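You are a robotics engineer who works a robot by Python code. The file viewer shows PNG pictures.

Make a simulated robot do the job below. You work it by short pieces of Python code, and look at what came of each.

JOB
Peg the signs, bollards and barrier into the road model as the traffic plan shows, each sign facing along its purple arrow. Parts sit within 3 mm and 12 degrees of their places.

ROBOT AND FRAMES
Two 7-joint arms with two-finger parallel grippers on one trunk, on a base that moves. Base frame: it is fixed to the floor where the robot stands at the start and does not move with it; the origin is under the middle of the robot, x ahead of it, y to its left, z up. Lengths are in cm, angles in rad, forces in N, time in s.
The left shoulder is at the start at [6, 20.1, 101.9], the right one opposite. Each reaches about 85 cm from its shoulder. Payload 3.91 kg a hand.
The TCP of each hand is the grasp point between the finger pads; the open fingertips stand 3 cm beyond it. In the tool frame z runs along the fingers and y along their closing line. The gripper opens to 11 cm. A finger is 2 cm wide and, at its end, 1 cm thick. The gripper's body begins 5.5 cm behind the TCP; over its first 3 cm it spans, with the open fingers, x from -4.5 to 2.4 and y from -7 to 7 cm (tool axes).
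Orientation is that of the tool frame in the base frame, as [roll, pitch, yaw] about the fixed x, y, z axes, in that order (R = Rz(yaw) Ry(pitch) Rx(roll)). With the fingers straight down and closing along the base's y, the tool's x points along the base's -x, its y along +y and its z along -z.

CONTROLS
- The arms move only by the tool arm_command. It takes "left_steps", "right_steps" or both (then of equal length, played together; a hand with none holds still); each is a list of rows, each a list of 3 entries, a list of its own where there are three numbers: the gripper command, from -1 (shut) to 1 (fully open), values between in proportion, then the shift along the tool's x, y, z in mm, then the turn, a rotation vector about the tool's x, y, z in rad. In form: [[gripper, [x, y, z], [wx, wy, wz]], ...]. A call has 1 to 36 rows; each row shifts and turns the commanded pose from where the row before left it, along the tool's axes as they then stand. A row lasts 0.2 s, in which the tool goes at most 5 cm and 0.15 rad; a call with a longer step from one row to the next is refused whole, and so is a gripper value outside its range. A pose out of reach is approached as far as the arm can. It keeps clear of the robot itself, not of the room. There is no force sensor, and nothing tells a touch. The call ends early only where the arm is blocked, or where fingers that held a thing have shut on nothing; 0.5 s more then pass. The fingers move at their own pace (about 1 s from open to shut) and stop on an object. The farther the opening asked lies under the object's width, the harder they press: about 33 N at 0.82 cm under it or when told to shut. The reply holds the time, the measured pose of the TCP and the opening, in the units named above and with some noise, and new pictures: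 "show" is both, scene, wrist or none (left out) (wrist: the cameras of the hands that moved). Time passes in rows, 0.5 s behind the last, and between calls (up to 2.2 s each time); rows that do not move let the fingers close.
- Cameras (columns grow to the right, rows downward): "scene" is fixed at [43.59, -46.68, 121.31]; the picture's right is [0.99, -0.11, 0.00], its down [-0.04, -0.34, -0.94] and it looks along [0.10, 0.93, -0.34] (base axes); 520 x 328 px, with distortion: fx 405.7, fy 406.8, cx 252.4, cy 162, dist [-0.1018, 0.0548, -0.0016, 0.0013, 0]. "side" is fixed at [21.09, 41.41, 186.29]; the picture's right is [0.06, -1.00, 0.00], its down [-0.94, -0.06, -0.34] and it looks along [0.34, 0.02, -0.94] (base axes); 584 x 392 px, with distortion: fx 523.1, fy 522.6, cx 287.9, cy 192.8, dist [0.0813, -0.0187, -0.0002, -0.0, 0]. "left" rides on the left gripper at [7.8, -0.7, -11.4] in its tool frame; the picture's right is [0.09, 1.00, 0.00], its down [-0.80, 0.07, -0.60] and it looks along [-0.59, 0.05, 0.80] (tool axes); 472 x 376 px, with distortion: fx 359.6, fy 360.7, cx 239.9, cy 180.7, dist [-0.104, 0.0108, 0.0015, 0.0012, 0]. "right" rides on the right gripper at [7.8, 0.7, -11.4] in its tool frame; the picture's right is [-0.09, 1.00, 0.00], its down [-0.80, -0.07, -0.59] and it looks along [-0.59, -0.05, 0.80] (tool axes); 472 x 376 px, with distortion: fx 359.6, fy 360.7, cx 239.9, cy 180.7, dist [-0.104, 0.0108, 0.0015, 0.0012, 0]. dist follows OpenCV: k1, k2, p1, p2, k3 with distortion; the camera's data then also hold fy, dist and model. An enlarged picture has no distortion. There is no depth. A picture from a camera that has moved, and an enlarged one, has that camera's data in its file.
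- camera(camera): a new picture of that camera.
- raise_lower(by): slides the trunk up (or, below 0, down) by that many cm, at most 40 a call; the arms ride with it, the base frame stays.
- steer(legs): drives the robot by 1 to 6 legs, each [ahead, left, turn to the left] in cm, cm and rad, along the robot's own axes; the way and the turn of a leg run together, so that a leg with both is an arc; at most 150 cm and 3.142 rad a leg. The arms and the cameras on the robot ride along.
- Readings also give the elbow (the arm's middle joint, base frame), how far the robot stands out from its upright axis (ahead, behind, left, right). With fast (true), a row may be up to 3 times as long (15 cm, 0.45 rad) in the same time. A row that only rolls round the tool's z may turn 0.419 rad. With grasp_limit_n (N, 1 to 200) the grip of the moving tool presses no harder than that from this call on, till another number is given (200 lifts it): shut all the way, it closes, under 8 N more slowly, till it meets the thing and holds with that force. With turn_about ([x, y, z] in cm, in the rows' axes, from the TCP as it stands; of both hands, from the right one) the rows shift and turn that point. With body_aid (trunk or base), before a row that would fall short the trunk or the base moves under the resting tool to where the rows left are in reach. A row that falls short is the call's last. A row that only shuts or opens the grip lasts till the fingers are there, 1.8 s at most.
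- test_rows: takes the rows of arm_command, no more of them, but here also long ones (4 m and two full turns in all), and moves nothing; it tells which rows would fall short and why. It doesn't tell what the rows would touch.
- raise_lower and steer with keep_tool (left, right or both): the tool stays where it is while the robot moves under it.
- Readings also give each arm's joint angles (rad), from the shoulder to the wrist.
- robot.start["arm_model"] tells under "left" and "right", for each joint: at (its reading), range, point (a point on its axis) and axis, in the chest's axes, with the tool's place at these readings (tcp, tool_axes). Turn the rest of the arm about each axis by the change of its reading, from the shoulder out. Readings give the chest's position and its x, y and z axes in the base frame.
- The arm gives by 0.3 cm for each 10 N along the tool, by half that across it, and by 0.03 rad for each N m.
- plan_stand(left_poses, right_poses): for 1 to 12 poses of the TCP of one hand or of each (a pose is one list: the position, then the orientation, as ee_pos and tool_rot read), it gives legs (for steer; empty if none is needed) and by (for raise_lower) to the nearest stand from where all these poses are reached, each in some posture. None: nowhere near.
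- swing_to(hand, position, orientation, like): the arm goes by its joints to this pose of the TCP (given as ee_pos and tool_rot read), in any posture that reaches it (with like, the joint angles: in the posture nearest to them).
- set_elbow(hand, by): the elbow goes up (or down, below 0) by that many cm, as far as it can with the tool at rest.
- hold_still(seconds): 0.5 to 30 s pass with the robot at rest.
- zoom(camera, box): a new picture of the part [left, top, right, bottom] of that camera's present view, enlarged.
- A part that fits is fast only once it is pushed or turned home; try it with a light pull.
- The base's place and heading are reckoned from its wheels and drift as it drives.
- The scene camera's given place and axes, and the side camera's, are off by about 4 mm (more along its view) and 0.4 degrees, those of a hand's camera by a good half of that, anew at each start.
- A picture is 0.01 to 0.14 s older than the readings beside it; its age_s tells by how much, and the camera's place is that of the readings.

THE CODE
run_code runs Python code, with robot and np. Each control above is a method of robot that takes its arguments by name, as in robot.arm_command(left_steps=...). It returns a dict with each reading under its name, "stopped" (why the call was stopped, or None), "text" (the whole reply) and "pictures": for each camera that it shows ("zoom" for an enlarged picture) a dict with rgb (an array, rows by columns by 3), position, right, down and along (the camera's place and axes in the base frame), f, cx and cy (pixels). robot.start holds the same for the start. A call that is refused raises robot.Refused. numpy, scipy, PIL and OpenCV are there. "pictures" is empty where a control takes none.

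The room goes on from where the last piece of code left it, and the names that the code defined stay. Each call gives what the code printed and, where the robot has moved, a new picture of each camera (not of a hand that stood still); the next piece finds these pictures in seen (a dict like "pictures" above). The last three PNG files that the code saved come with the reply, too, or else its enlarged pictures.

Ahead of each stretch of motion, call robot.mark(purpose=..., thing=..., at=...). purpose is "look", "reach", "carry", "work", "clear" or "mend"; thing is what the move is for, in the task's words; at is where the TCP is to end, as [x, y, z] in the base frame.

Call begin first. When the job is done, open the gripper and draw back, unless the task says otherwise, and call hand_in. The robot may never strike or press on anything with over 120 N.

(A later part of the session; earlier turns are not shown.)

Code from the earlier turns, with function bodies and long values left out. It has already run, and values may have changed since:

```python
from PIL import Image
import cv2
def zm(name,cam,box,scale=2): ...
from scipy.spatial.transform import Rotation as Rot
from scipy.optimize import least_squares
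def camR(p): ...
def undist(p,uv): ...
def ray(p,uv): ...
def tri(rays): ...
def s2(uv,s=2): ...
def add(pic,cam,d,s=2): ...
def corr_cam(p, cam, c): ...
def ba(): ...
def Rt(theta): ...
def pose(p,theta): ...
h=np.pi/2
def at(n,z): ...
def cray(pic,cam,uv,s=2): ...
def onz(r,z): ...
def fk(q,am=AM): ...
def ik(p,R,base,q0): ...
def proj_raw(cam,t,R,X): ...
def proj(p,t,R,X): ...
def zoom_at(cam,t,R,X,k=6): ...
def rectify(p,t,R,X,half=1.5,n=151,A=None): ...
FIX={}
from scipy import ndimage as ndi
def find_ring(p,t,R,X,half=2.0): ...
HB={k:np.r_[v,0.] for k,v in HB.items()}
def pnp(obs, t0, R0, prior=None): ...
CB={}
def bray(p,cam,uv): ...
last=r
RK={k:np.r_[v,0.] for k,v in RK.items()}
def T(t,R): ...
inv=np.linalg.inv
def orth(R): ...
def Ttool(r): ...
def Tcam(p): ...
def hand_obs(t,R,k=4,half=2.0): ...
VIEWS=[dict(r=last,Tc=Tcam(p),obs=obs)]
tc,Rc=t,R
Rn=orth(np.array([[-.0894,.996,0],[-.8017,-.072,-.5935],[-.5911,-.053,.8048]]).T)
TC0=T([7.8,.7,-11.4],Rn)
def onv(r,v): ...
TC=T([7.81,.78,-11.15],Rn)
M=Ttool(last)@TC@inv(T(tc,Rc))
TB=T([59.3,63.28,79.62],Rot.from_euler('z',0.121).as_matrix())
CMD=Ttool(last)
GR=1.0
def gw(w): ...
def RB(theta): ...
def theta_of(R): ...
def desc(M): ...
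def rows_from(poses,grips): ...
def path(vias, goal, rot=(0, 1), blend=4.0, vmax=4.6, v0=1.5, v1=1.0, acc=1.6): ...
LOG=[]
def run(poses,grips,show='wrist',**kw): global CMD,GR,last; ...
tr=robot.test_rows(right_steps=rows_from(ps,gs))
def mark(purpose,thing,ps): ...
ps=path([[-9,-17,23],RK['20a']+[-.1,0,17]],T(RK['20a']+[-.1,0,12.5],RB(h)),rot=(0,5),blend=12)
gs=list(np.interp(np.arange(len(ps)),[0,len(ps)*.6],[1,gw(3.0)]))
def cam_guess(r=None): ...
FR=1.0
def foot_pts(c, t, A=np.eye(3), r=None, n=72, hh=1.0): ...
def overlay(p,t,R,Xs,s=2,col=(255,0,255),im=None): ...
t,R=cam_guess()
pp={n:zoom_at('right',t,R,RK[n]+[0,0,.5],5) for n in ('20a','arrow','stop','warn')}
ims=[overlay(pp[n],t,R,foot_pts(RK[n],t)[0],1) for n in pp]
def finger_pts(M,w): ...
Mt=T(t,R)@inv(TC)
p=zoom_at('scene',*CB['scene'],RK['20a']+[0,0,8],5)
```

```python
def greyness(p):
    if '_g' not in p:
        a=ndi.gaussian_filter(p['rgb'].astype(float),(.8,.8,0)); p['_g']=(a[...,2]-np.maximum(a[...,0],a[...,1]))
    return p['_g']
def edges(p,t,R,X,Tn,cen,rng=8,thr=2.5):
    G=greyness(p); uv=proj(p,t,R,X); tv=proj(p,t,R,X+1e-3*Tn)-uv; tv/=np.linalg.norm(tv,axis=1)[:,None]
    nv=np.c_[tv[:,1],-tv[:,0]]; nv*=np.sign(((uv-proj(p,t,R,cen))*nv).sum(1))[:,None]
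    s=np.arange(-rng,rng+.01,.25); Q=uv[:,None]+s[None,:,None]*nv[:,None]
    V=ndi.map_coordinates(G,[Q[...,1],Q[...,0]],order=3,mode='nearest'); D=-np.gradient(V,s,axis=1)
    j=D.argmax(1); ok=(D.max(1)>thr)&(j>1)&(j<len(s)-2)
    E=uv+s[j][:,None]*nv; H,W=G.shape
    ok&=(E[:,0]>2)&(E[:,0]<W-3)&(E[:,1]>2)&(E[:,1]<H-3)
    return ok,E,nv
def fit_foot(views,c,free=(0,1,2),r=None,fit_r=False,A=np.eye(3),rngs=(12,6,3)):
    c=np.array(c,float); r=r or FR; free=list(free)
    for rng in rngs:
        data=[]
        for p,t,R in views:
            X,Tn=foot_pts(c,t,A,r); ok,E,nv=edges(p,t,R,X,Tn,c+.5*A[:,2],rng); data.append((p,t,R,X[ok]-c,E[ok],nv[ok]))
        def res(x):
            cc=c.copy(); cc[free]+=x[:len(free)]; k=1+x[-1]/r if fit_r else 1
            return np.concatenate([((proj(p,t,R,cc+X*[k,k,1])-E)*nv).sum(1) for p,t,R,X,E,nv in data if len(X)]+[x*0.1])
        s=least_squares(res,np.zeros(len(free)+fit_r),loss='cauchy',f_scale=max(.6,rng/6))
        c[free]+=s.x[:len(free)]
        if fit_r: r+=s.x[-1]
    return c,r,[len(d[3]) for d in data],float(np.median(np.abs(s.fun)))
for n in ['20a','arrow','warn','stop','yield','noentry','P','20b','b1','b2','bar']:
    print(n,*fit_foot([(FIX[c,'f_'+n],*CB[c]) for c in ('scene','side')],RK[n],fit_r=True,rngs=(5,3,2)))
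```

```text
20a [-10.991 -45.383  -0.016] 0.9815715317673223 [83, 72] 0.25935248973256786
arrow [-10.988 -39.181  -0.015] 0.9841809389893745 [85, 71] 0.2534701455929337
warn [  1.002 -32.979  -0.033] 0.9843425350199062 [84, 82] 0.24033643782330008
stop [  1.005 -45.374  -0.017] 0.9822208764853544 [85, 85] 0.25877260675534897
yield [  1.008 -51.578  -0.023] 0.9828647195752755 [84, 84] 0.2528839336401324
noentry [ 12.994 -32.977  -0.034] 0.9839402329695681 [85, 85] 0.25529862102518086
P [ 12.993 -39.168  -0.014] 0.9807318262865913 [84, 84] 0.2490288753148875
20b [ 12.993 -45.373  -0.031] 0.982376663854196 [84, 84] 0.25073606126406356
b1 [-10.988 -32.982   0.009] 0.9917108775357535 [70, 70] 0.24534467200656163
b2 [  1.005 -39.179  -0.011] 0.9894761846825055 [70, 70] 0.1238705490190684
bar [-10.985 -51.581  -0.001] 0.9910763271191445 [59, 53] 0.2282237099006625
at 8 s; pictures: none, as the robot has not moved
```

```python
for k in RK: RK[k][1]=-32.975-6.2*round((-32.975-RK[k][1])/6.2)
FR=0.988
foot_pts.__defaults__=(np.eye(3),None,72,0.96)
FEET={k:RK[k] for k in RK if k!='empty'}
def in_view(t,R,X,m=12):
    q=R.T@(X-t)
    if q[2]<3 or abs(q[0]/q[2])>0.8 or abs(q[1]/q[2])>0.7: return False
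    u,v=proj_raw('right',t,R,X)[0]; return m<u<472-m and m<v<238
def locate(verbose=True,guess=None):
    t0,R0=guess or cam_guess(); t,R=t0,R0
    obs,_=hand_obs(t,R)
    fp={n:zoom_at('right',t,R,X+[0,0,.5],4) for n,X in FEET.items() if in_view(t,R,X+[0,0,.5])}
    x=np.zeros(6)
    for rng in (14,6,3):
        data=[]
        for n,p in fp.items():
            X,Tn=foot_pts(FEET[n],t); ok,E,nv=edges(p,t,R,X,Tn,FEET[n]+[0,0,.5],rng)
            if ok.sum()>45: data.append((p,X[ok],E[ok],nv[ok],n))
        def res(x):
            R=R0@Rot.from_rotvec(x[3:]).as_matrix(); t=t0+x[:3]; r=[]
            for X,n,f in obs:
                q=R.T@(X-t); r+=list((q[:2]/q[2]-n)*f)*30
            for p,X,E,nv,_ in data: r+=list(((proj(p,t,R,X)-E)*nv).sum(1))
            return np.r_[r,np.tile(x/np.array([.2]*3+[.005]*3)*.3,10)]
        s=least_squares(res,x,loss='cauchy',f_scale=max(.7,rng/4)); x=s.x
        R=R0@Rot.from_rotvec(x[3:]).as_matrix(); t=t0+x[:3]
    Mt=T(t,R)@inv(TC)
    if verbose: print(' seen',desc(Mt),'rings',len(obs),'feet',[d[4] for d in data],'res',np.median(np.abs(s.fun)).round(2))
    VIEWS.append(dict(r=last,cmd=CMD.copy(),t=t,R=R,J=s.jac[:-60],n=len(obs)+len(data)))
    return t,R,Mt
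t,R,Mt=locate()
p=zoom_at('scene',*CB['scene'],RK['20a']+[0,0,8],6)
Image.fromarray(overlay(p,*CB['scene'],finger_pts(Mt,3.0))).save('b.png')
p=zoom_at('right',TC[:3,3],TC[:3,:3],np.array([0,0,3.]),2.5)
Image.fromarray(overlay(p,TC[:3,3],TC[:3,:3],finger_pts(np.eye(4),3.0))).save('a.png')
```

```text
seen [-10.995 -45.608  12.598   1.574   0.001   0.003] rings 0 feet ['b1', 'arrow', '20a', 'warn', 'b2', 'stop'] res 0.23
at 8 s; pictures: b.png, a.png
```

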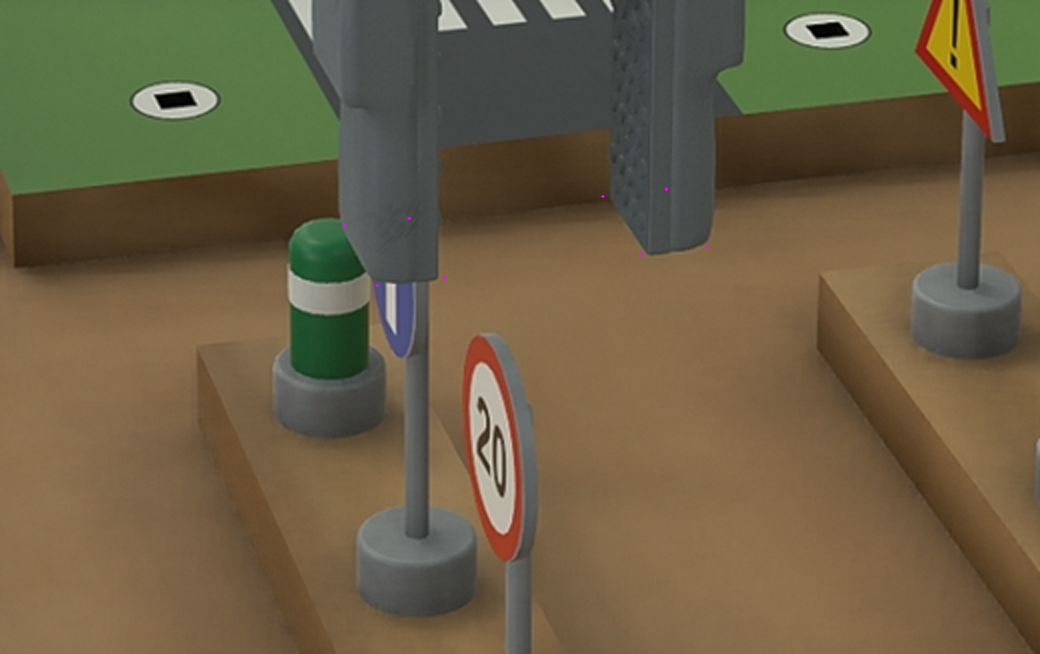

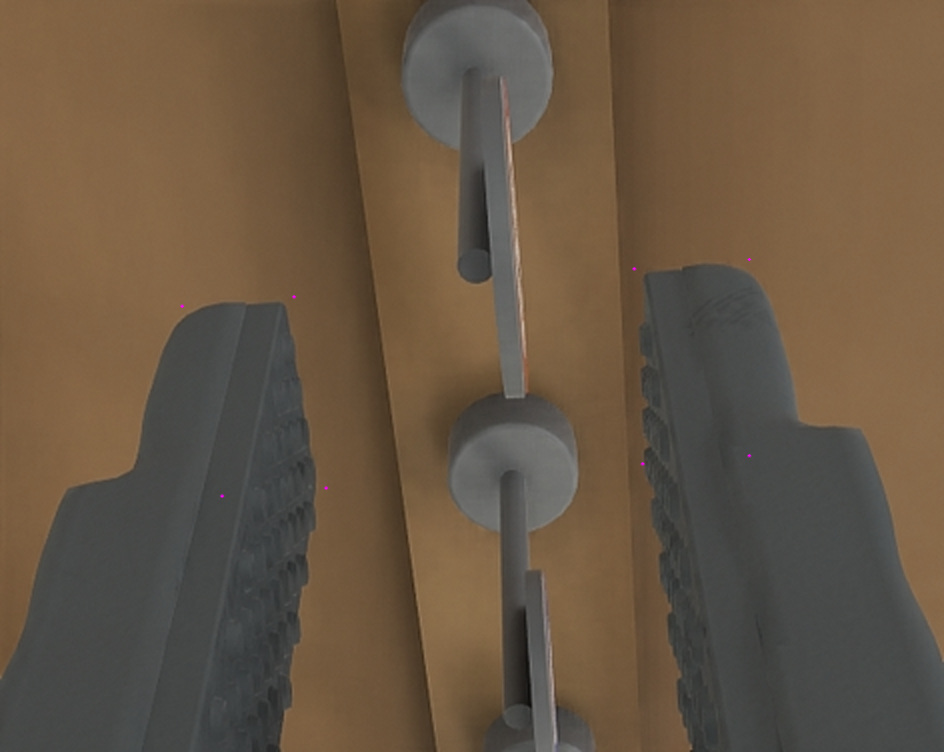

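```python
def rel_goal(Mt,pos,theta):
    # commanded pose (model frame) that brings the seen tool pose Mt to pos/theta
    S=inv(TB)@CMD; G=S.copy(); G[:3,3]+=np.array(pos)-Mt[:3,3]
    G[:3,:3]=Rot.from_euler('z',theta-theta_of(Mt[:3,:3])).as_matrix()@S[:3,:3]; return G
G=rel_goal(Mt,RK['20a']+[-.105,0,7.0],h)
ps=path([],G,rot=(0,0)); print(len(ps))
mark('reach','20 sign',ps)
r=run(ps,list(np.linspace(gw(3),gw(1.8),len(ps))))
t,R,Mt=locate()
def shots(X,k=6,name='b.png',kh=3,zh=6.):
    p=zoom_at('scene',*CB['scene'],X,k); q=zoom_at('right',TC[:3,3],TC[:3,:3],np.array([0,0,zh]),kh)
    Image.fromarray(p['rgb']).resize((1040,654),Image.BICUBIC).save(name); Image.fromarray(q['rgb']).resize((708,564),Image.BICUBIC).save('a.png')
shots(RK['20a']+[0,0,3.5])
```

```text
4
t 9.1 stopped None w 1.8 q [0.735, 0.264, -0.419, 1.869, -0.07, 0.716, -2.372] trunk [12.06, 59.12, 102.03]
 cmd  [-11.21  -45.117   6.902   1.568   0.      0.   ]
 meas [-11.065 -45.265   6.95    1.57    0.004   0.003]
 camp [-11.095 -45.21    6.71    1.573   0.005   0.001]
 seen [-10.893 -45.326   6.942   1.574   0.005   0.003] rings 0 feet ['arrow', '20a', 'b2', 'stop'] res 0.23
at 9 s; pictures: scene, right, side, b.png, a.png
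```

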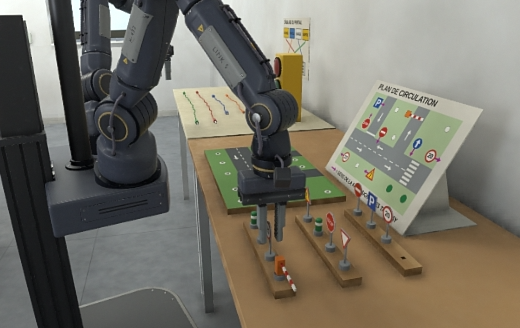

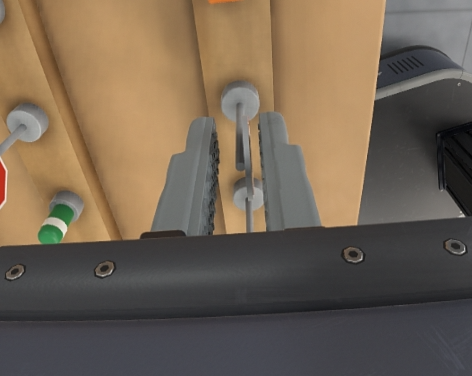

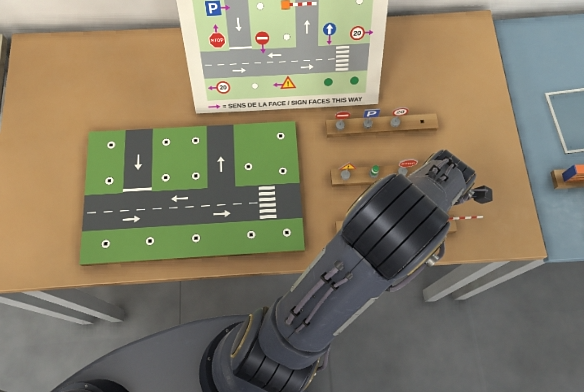

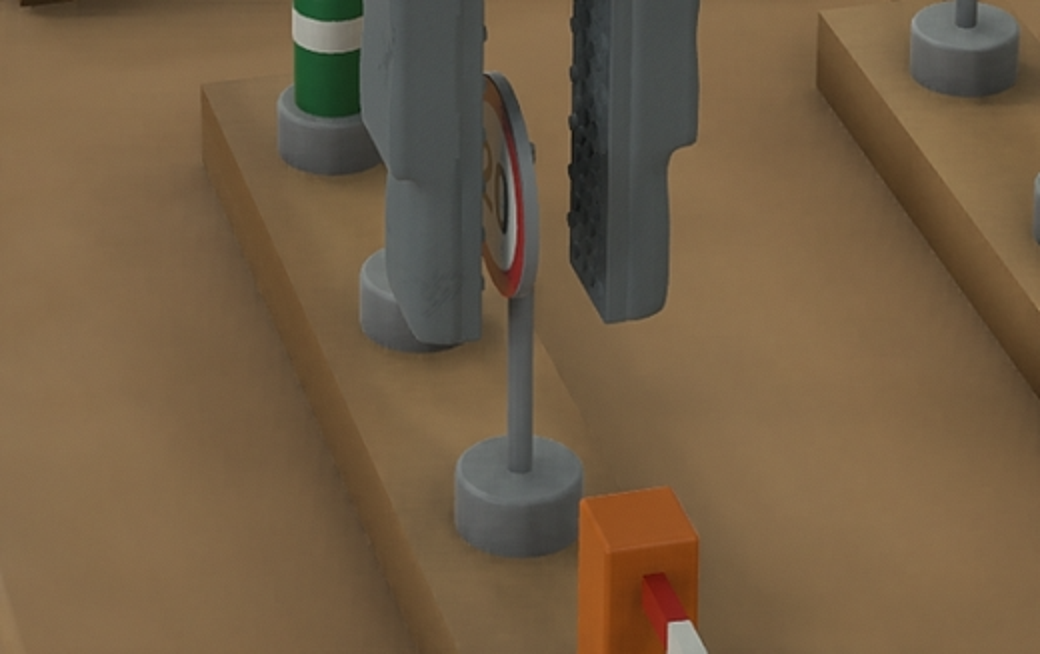

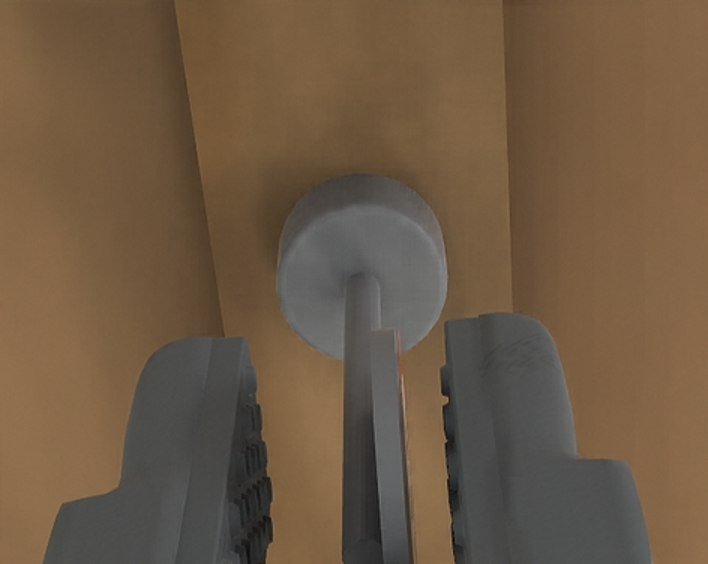

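```python
t,R,Mt=locate()
G=rel_goal(Mt,RK['20a']+[-.105,0,Mt[2,3]],h)
ps=[TB@G,TB@G]
mark('reach','20 sign',ps)
r=run(ps,[GR,-1],grasp_limit_n=20)
t,R,Mt=locate()
shots(RK['20a']+[0,0,3.5])
```

```text
seen [-10.894 -45.325   6.94    1.574   0.004   0.003] rings 0 feet ['arrow', '20a', 'b2', 'stop'] res 0.23
t 11.3 stopped None w 0.52 q [0.738, 0.258, -0.422, 1.874, -0.066, 0.712, -2.374] trunk [12.08, 59.12, 102.02]
 cmd  [-11.421 -45.167   6.902   1.565   0.      0.   ]
 meas [-11.209 -45.379   6.8     1.563   0.002   0.001]
 camp [-11.195 -45.375   6.788   1.565   0.003   0.002]
 seen [-11.053 -45.379   6.922   1.566   0.009   0.002] rings 0 feet ['20a', 'b2', 'stop'] res 0.28
at 11 s; pictures: scene, right, side, b.png, a.png
```

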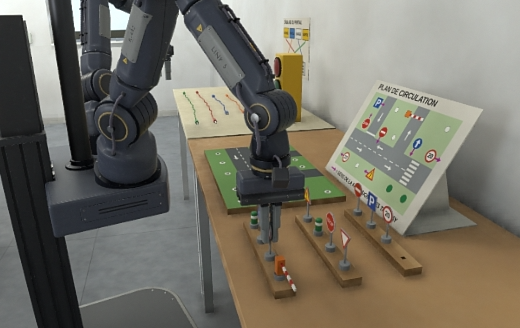

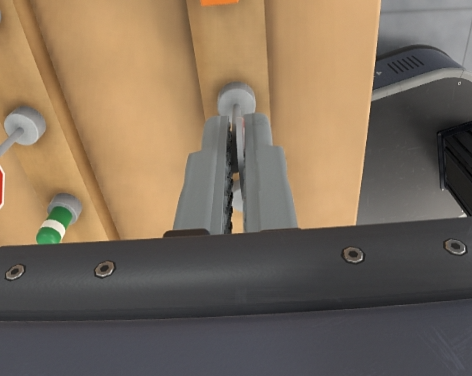

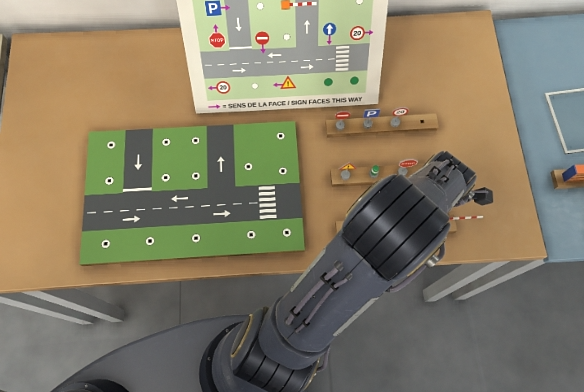

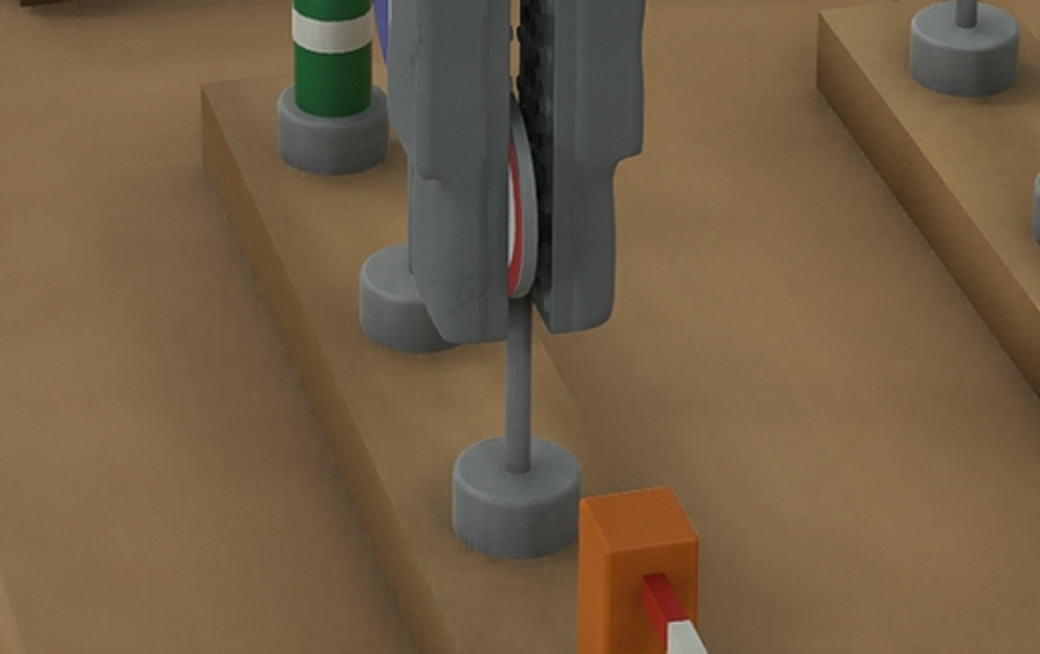

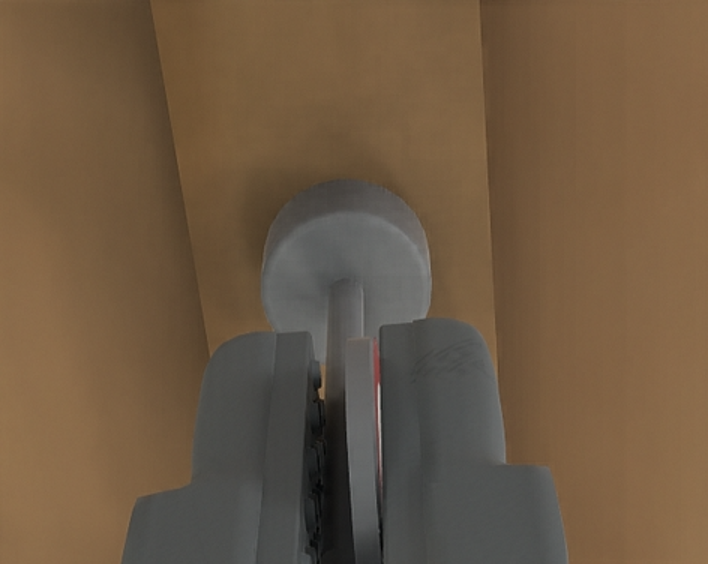

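```python
def shifted(d):
    S=inv(TB)@CMD; S[:3,3]+=d; return TB@S
FEET.pop('20a')
ps=[shifted([0,0,z]) for z in (.4,1.0,1.8,2.6,3.2)]
mark('carry','20 sign',ps)
r=run(ps,-1)
t,R,Mt=locate()
shots(RK['20a']+[0,0,3.5])
```

```text
t 12.7 stopped None w 0.52 q [0.71, 0.178, -0.428, 1.861, -0.108, 0.805, -2.342] trunk [12.05, 59.12, 102.03]
 cmd  [-11.421 -45.167  10.102   1.565   0.      0.   ]
 meas [-11.631 -45.368  10.1     1.563   0.002   0.001]
 camp [-11.63  -45.128  10.063   1.565   0.001   0.001]
 seen [-11.63  -45.128  10.063   1.565   0.001   0.001] rings 0 feet [] res 0.0
at 13 s; pictures: scene, right, side, b.png, a.png
```

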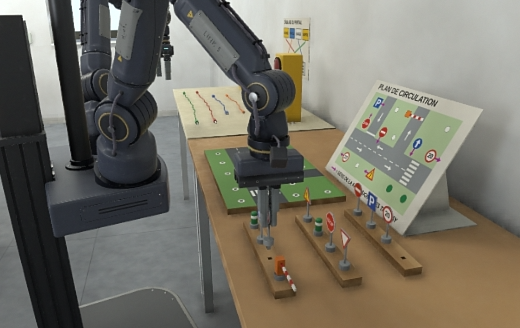

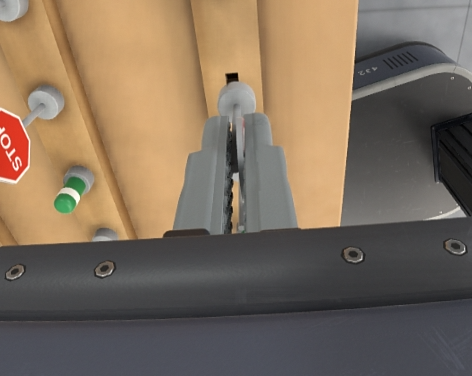

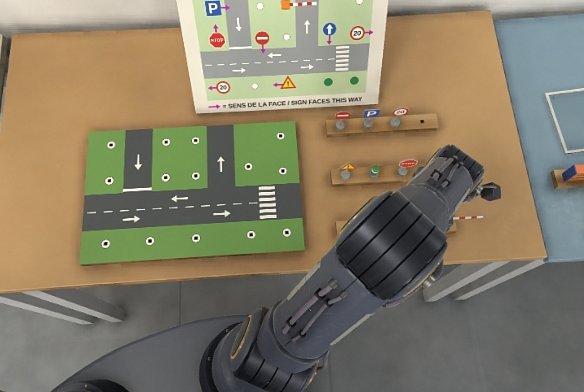

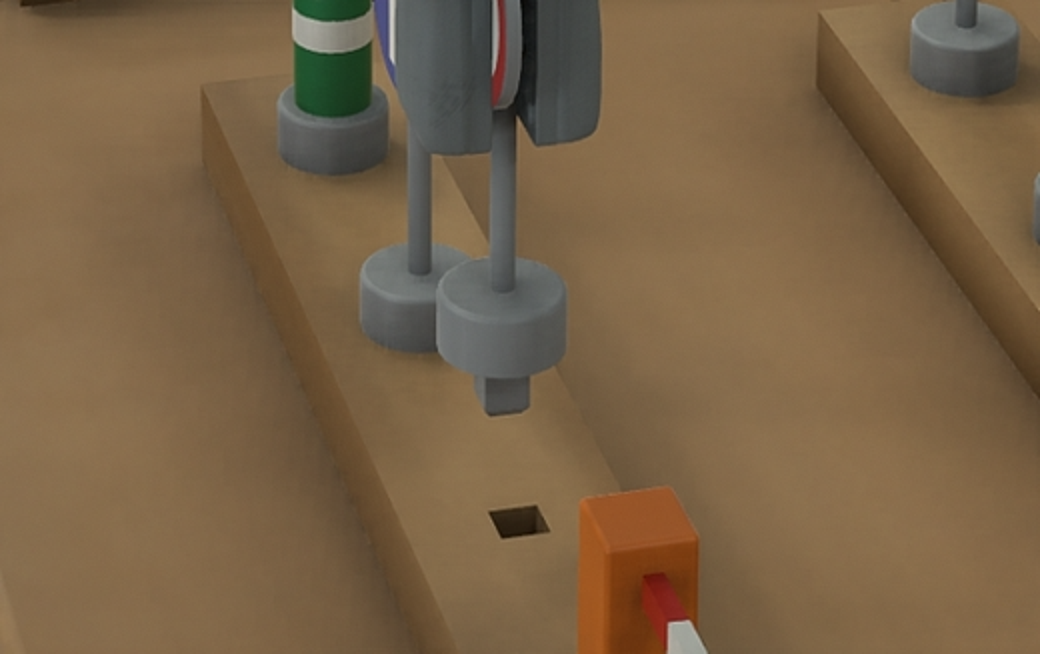

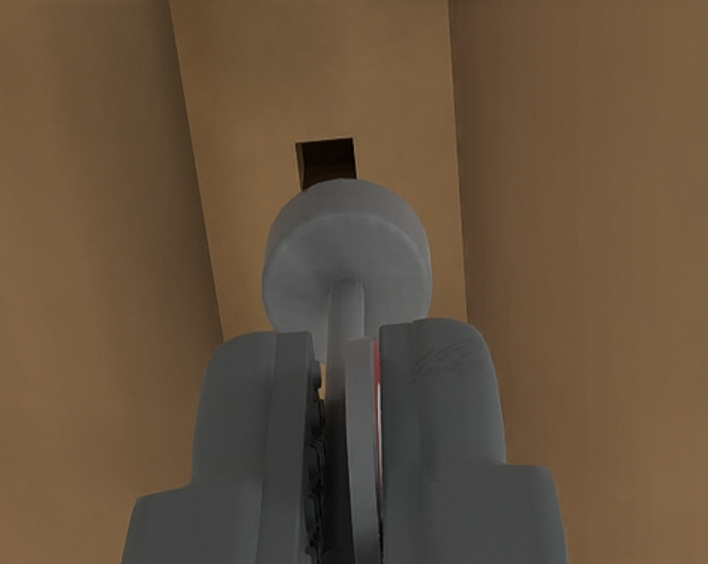

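```python
VIEWS.pop()
def read_tool(r=None):
    r=r or last
    A=Ttool(r); B=Tcam(r['pictures']['right'])@inv(TC0) if 'right' in r['pictures'] else A
    return T((A[:3,3]+B[:3,3])/2,orth(A[:3,:3]+B[:3,:3]))
OFF=np.array([.13,-.05,.1])
def cam_guess(r=None):
    M=inv(TB)@read_tool(r)@TC; return M[:3,3]+OFF,M[:3,:3]
t,R=cam_guess()
pp={n:zoom_at('right',t,R,RK[n]+[0,0,.5],4) for n in ('b2','stop')}
for n,p in pp.items():
    X,Tn=foot_pts(RK[n],t); print(n,in_view(t,R,RK[n]),[edges(p,t,R,X,Tn,RK[n]+[0,0,.5],g)[0].sum() for g in (14,6,3)])
Image.fromarray(np.hstack([overlay(pp[n],t,R,foot_pts(RK[n],t)[0],1) for n in pp])).save('c.png')
t,R,Mt=locate()
def held_foot(t,R,Mt,c_tool,show=True):
    c=(Mt@np.r_[c_tool,1])[:3]
    ph=zoom_at('right',t,R,c+[0,0,.3],4); psn=zoom_at('scene',*CB['scene'],c,6)
    views=[(ph,t,R),(psn,*CB['scene'])]
    c,rr,n,e=fit_foot(views,c,rngs=(14,8,4,3))
    ct=(inv(Mt)@np.r_[c,1])[:3]; print(' foot',c,'in tool',ct,n,round(e,2))
    if show:
        a=overlay(ph,t,R,foot_pts(c,t)[0][::2],2)[:654]
        b=overlay(psn,*CB['scene'],foot_pts(c,CB['scene'][0])[0][::2],4); u,v=(proj(psn,*CB['scene'],c)[0]*4).astype(int)
        b=b[max(v-327,0):max(v-327,0)+654,u-250:u+250]
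        Image.fromarray(np.hstack([a[:,150:800],b])).save('a.png')
    return c,ct
c,CT=held_foot(t,R,Mt,[0,-.1,6.92])
p=zoom_at('scene',*CB['scene'],RK['20a']+[0,0,3.5],6)
print([onv(bray(p,'scene',s2(uv)),c[1]-.35)-c for uv in [(485,415),(530,412)]],onv(bray(p,'scene',s2((474,393))),c[1]+.35)-c)
print([onz(bray(p,'scene',s2(uv)),0)-RK['20a'] for uv in [(489,511),(536,506),(501,538),(549,533)]])
```

```text
b2 True [np.int64(80), np.int64(28), np.int64(12)]
stop True [np.int64(84), np.int64(28), np.int64(11)]
 seen [-11.391 -45.45   10.109   1.568  -0.001   0.001] rings 0 feet ['b2', 'stop'] res 0.23
 foot [-11.292 -45.481   3.274] in tool [ 0.023 -0.096  6.835] [65, 56] 0.29
[array([-0.375, -0.35 , -0.98 ]), array([ 0.341, -0.35 , -1.035])] [-0.361  0.35  -1.012]
[array([-0.357,  0.411,  0.   ]), array([0.395, 0.369, 0.   ]), array([-0.374, -0.359,  0.   ]), array([ 0.385, -0.406,  0.   ])]
at 13 s; pictures: c.png, a.png
```

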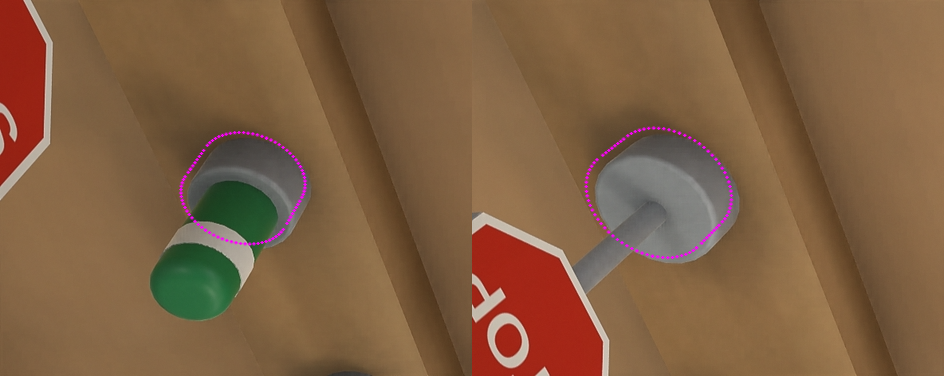

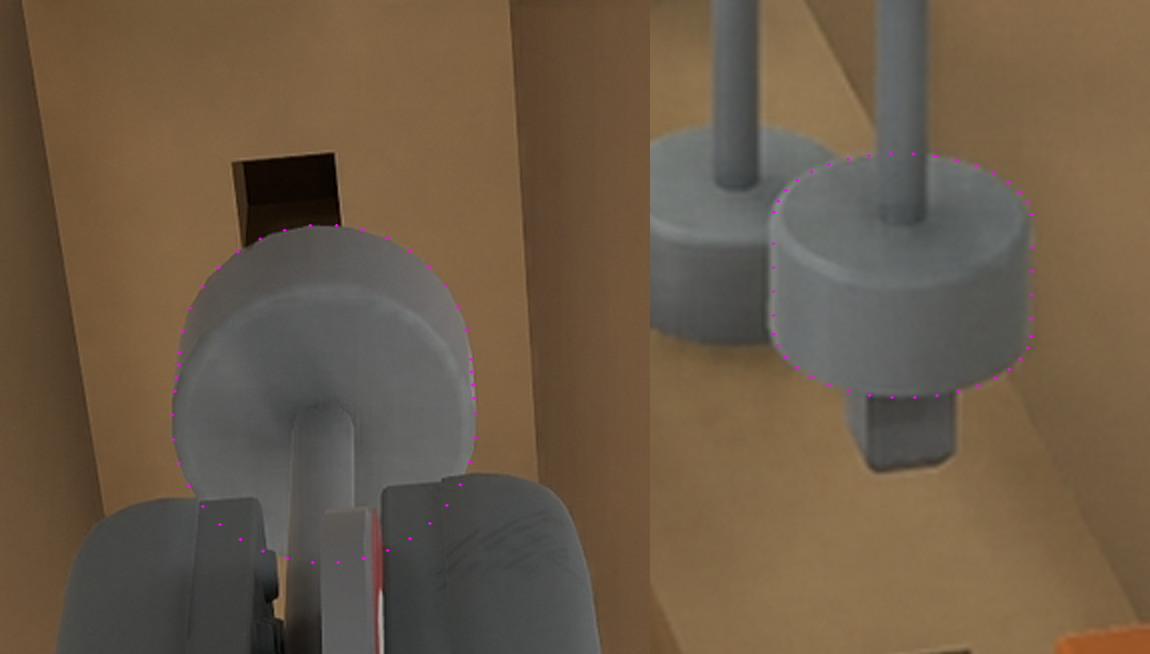

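```python
def tcp_for(foot,theta,ct): return np.array(foot,float)-RB(theta)@ct
g=tcp_for(HB['t20l']+[0,0,1.8],0,CT)-OFF
S=inv(TB)@CMD
ps=path([[S[0,3],S[1,3],18.5],[-9,-25,18.5],[g[0],g[1],14]],T(g,RB(0)),rot=(7,5),blend=4)
print(len(ps),robot.test_rows(right_steps=rows_from(ps,[-1]*len(ps)))['text'])
mark('carry','20 sign',ps)
r=run(ps,-1)
t,R,Mt=locate()
c,ct=held_foot(t,R,Mt,CT); print(c-HB['t20l'])
```

```text
21 every row is in reach
t 17.9 stopped None w 0.52 q [-0.456, 0.846, 0.305, 1.707, -0.62, 0.953, 1.419] trunk [12.08, 59.23, 101.85]
 cmd  [-11.107  18.146   8.535  -0.      0.      0.   ]
 meas [-11.192  17.892   8.59   -0.      0.004   0.001]
 camp [-11.076  18.099   8.672   0.002  -0.     -0.   ]
 seen [-11.025  18.051   8.677   0.001   0.002  -0.001] rings 1 feet [] res 0.01
 foot [-11.019  17.948   1.735] in tool [-0.022 -0.11   6.943] [54, 78] 0.25
[-0.019 -0.052  1.735]
at 18 s; pictures: scene, right, side, a.png
```

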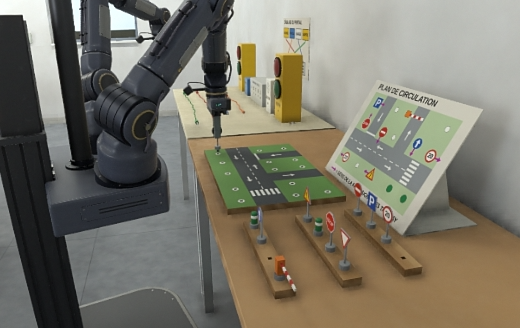

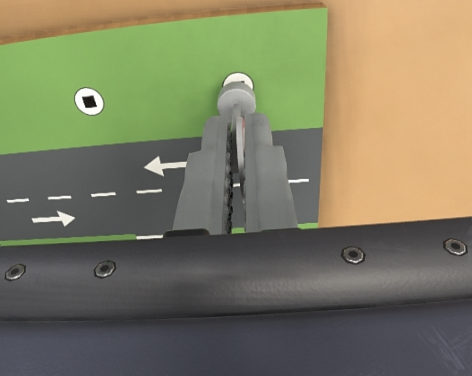

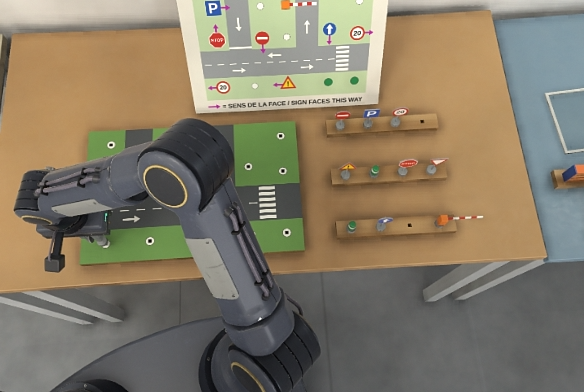

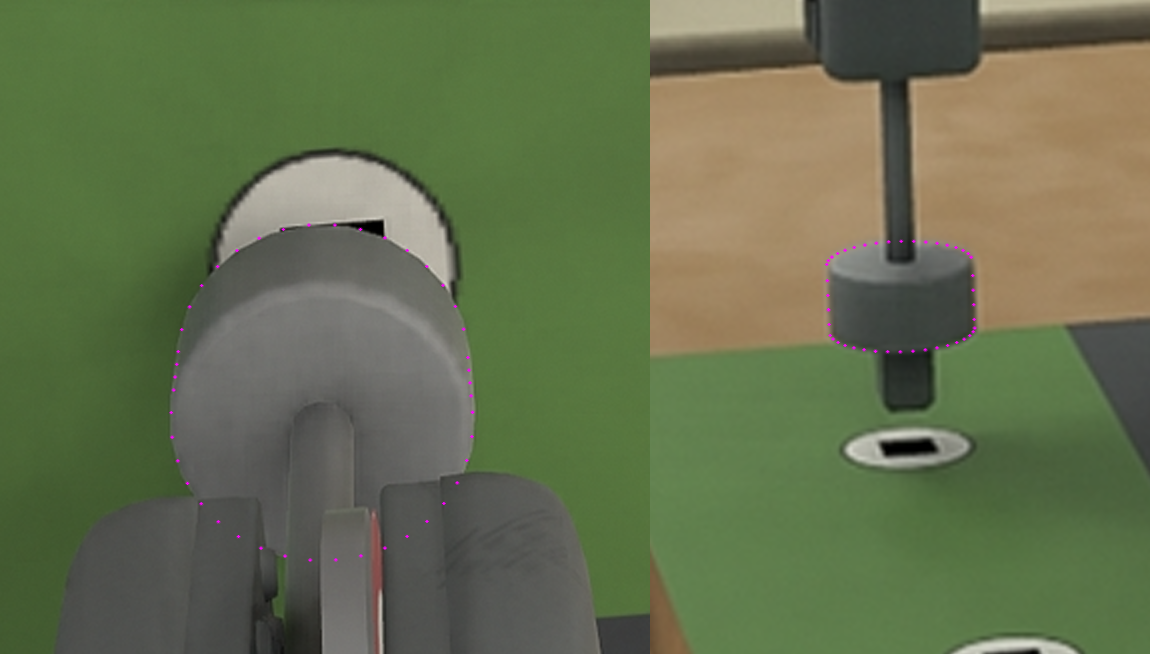

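```python
VIEWS.pop()
RR=0.88
def ring_pts(c,n=72,r=None):
    a=np.linspace(0,2*np.pi,n,endpoint=False); N=np.c_[np.cos(a),np.sin(a),0*a]
    return c+(r or RR)*N,np.c_[-np.sin(a),np.cos(a),0*a],N
def ring_edges(p,t,R,c,rng):
    # rng in cm; dark outline between white (inside) and green (outside)
    if '_s' not in p: p['_s']=ndi.gaussian_filter(p['rgb'].astype(float),(.8,.8,0))
    X,Tn,N=ring_pts(c); st=.004; k=int(.07/st); s=np.arange(-rng-.07,rng+.0701,st)
    Q=proj(p,t,R,(X[:,None]+s[None,:,None]*N[:,None]).reshape(-1,3)).reshape(len(X),len(s),2)
    V=np.stack([ndi.map_coordinates(p['_s'][...,i],[Q[...,1],Q[...,0]],order=1,mode='constant') for i in range(3)],-1)
    I,M,O=V[:,:-2*k],V[:,k:-k],V[:,2*k:]
    good=(I[...,2]>1.6*O[...,2])&(O[...,1]>1.3*O[...,2])&(O[...,1]>1.12*O[...,0])&(I[...,1]>1.1*O[...,1])&(M[...,1]<.88*O[...,1])
    Gs=ndi.gaussian_filter1d(V[...,1],2.5,axis=1)[:,k:-k]
    j=np.where(good,Gs,1e9).argmin(1); ok=good.any(1)&(j>0)&(j<good.shape[1]-1)
    E=Q[np.arange(len(X)),j+k]; uv=proj(p,t,R,X); tv=proj(p,t,R,X+1e-3*Tn)-uv; tv/=np.linalg.norm(tv,axis=1)[:,None]
    return ok,X,E,np.c_[tv[:,1],-tv[:,0]],s[j+k]
p=FIX['side','h_e4']; ok,X,E,nv,d=ring_edges(p,*CB['side'],HB['e4'],.1); print(ok.sum(),d[ok].mean(),d[ok].std())
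p=zoom_at('right',t,R,HB['e4'],4); ok,X,E,nv,d=ring_edges(p,t,R,HB['e4'],.1); print(ok.sum(),d[ok].mean(),d[ok].std())
FILLED=set()
def locate(verbose=True,guess=None):
    t0,R0=guess or cam_guess(); t,R=t0,R0
    rp={n:zoom_at('right',t,R,X,4) for n,X in HB.items() if n not in FILLED and in_view(t,R,X,5)}
    fp={n:zoom_at('right',t,R,X+[0,0,.5],4) for n,X in FEET.items() if in_view(t,R,X+[0,0,.5])}
    x=np.zeros(6)
    for rng in (24,12,6,3):
        data=[]
        for n,p in fp.items():
            X,Tn=foot_pts(FEET[n],t); ok,E,nv=edges(p,t,R,X,Tn,FEET[n]+[0,0,.5],rng)
            if ok.sum()>45: data.append((p,X[ok],E[ok],nv[ok],n))
        for n,p in rp.items():
            ok,X,E,nv,_=ring_edges(p,t,R,HB[n],rng/50)
            if ok.sum()>10: data.append((p,X[ok],E[ok],nv[ok],'o%s:%d'%(n,ok.sum())))
        def res(x):
            R=R0@Rot.from_rotvec(x[3:]).as_matrix(); t=t0+x[:3]; r=[]
            for p,X,E,nv,_ in data: r+=list(((proj(p,t,R,X)-E)*nv).sum(1))
            return np.r_[r,np.tile(x/np.array([.15]*3+[.003]*3)*.3,10)]
        s=least_squares(res,x,loss='cauchy',f_scale=max(.7,rng/4)); x=s.x
        R=R0@Rot.from_rotvec(x[3:]).as_matrix(); t=t0+x[:3]
    Mt=T(t,R)@inv(TC)
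    if verbose: print(' seen',desc(Mt),[d[4] for d in data],'res',np.median(np.abs(s.fun)).round(2))
    VIEWS.append(dict(r=last,cmd=CMD.copy(),t=t,R=R,n=len(data)))
    return t,R,Mt
RR+=round(d[ok].mean(),3)
t,R,Mt=locate()
c,ct=held_foot(t,R,Mt,CT); print(c-HB['t20l'])
```

```text
72 0.023666666666666825 0.004041451884327384
72 0.016833333333333488 0.004639803635691689
 seen [-11.029  18.039   8.634   0.002   0.002  -0.   ] ['ot20l:37', 'oe4:72'] res 0.14
 foot [-11.031  17.934   1.739] in tool [-0.012 -0.107  6.895] [48, 78] 0.4
[-0.031 -0.066  1.739]
at 18 s; pictures: a.png
```

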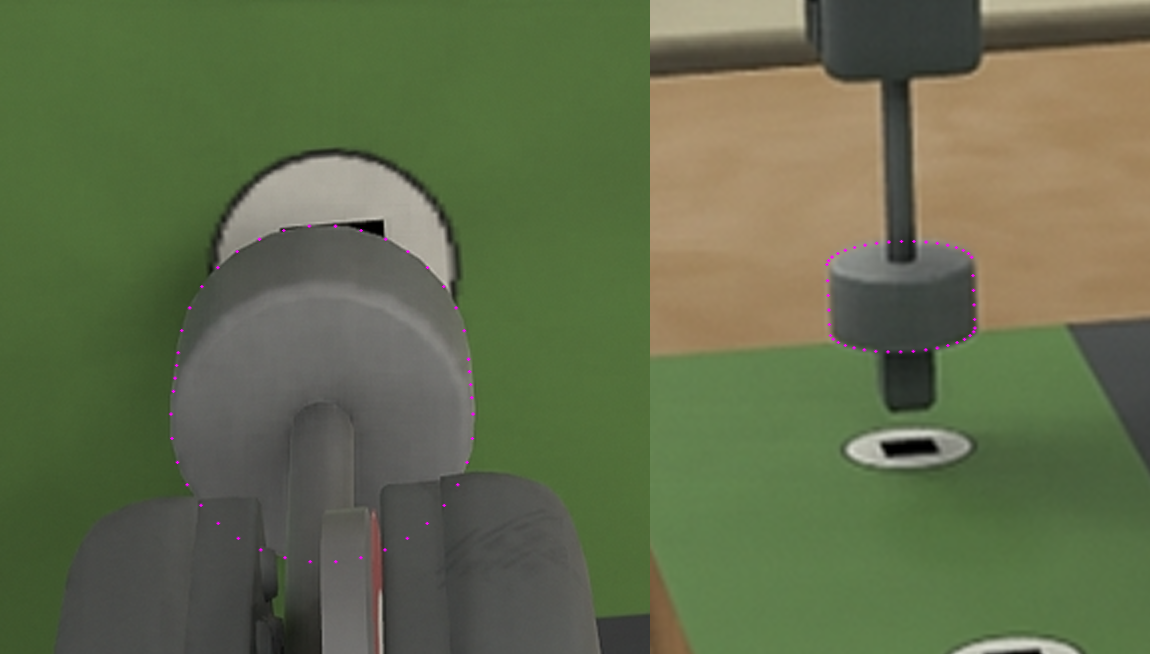

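```python
d=HB['t20l']+[0,0,1.2]-c
ps=[shifted(d*[1,1,.6]),shifted(d)]
mark('carry','20 sign',ps)
r=run(ps,-1)
t,R,Mt=locate()
c,ct=held_foot(t,R,Mt,ct); print(c-HB['t20l'])
```

```text
t 18.6 stopped None w 0.52 q [-0.456, 0.859, 0.3, 1.705, -0.625, 0.942, 1.421] trunk [12.08, 59.23, 101.85]
 cmd  [-11.076  18.211   7.996  -0.      0.      0.   ]
 meas [-11.043  18.125   8.07   -0.      0.004   0.001]
 camp [-10.918  18.199   8.072   0.002   0.001   0.   ]
 seen [-10.9    18.11    8.127   0.002   0.003   0.001] ['ot20l:35', 'oe4:72'] res 0.11
 foot [-10.91   18.      1.235] in tool [-0.008 -0.105  6.892] [45, 78] 0.26
[0.09  0.    1.235]
at 19 s; pictures: scene, right, side, a.png
```

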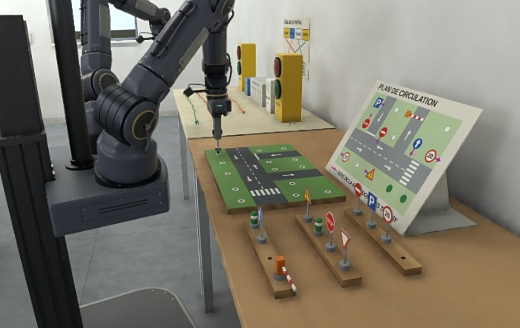

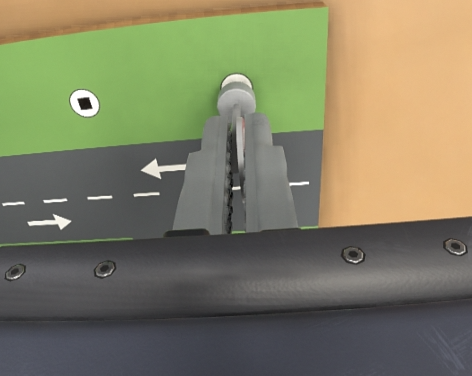

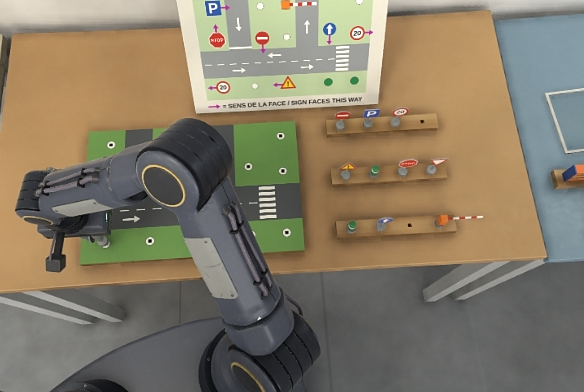

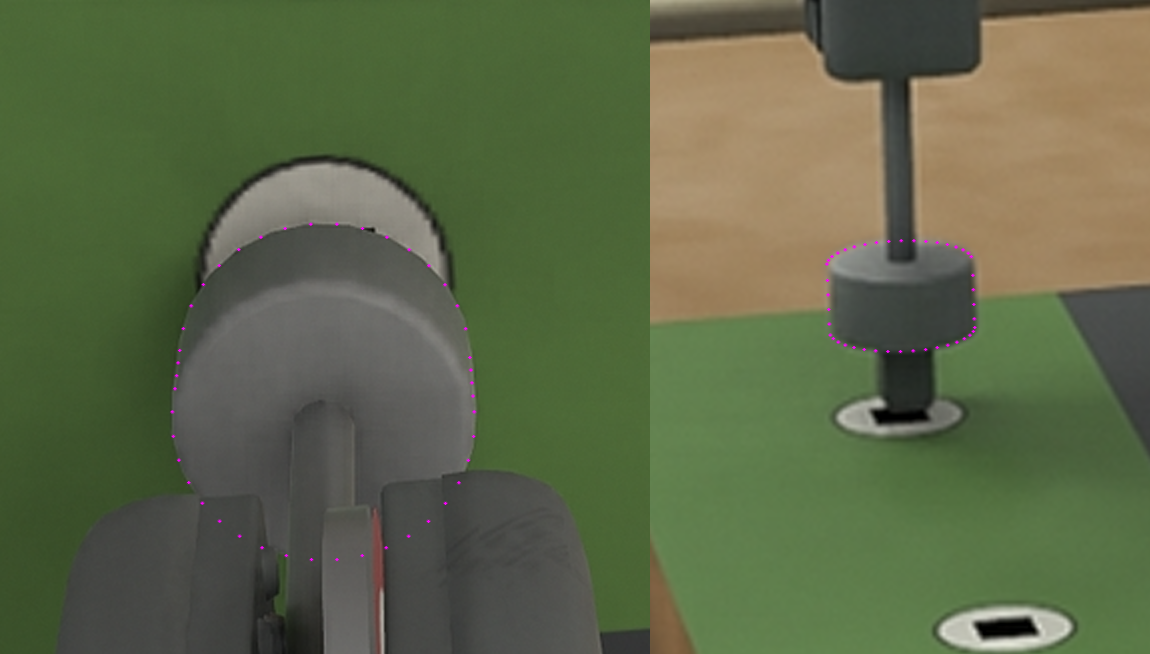

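```python
d=HB['t20l']+[-.01,0,1.05]-c
ps=[shifted(d*[1,1,.4]),shifted(d)]
mark('carry','20 sign',ps)
r=run(ps,-1)
t,R,Mt=locate()
c,ct=held_foot(t,R,Mt,ct); print(c-HB['t20l'])
```

```text
t 19.4 stopped None w 0.52 q [-0.459, 0.86, 0.298, 1.71, -0.627, 0.935, 1.426] trunk [12.08, 59.23, 101.85]
 cmd  [-11.176  18.211   7.812  -0.      0.      0.   ]
 meas [-11.198  18.094   7.79   -0.      0.004   0.001]
 camp [-11.205  18.146   7.766   0.002   0.002   0.002]
 seen [-11.069  18.058   7.939   0.002   0.002   0.002] ['ot20l:27', 'oe4:72'] res 0.13
 foot [-11.084  17.941   1.052] in tool [-0.001 -0.105  6.887] [45, 77] 0.25
[-0.084 -0.059  1.052]
at 19 s; pictures: scene, side, a.png
```

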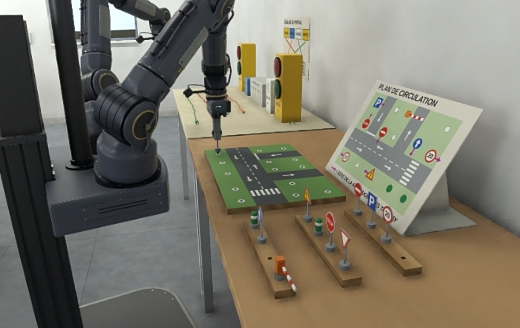

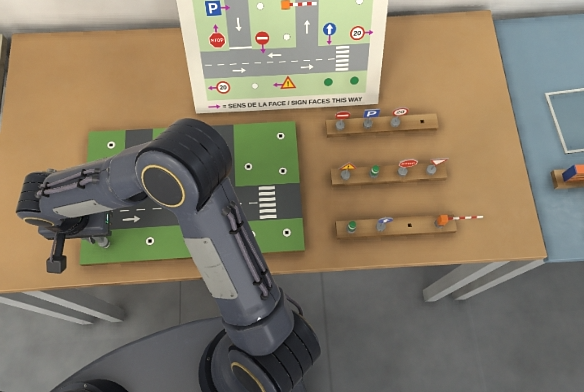

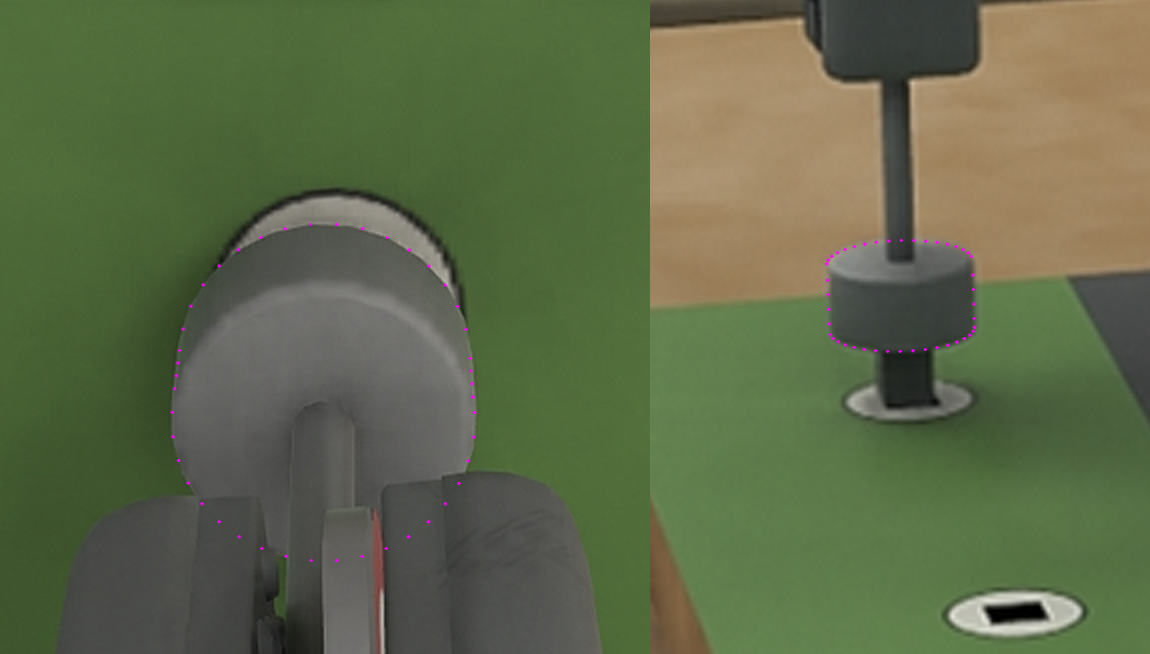

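```python
d=np.array([.045,.03,-.35])
ps=[shifted(d*[1,1,.3]),shifted(d)]
mark('carry','20 sign',ps)
r=run(ps,-1)
t,R,Mt=locate()
c,ct=held_foot(t,R,Mt,ct); print(c-HB['t20l'])
```

```text
t 20.1 stopped None w 0.52 q [-0.459, 0.869, 0.293, 1.709, -0.63, 0.929, 1.426] trunk [12.08, 59.23, 101.85]
 cmd  [-11.131  18.241   7.462  -0.      0.      0.   ]
 meas [-11.097  18.263   7.49   -0.      0.004   0.003]
 camp [-11.136  18.136   7.379   0.001   0.003   0.   ]
 seen [-11.016  18.117   7.569   0.002   0.003   0.002] ['ot20l:25', 'oe4:72'] res 0.12
 foot [-11.032  17.997   0.677] in tool [-0.005 -0.106  6.892] [44, 76] 0.26
[-0.032 -0.003  0.677]
at 20 s; pictures: scene, right, side, a.png
```

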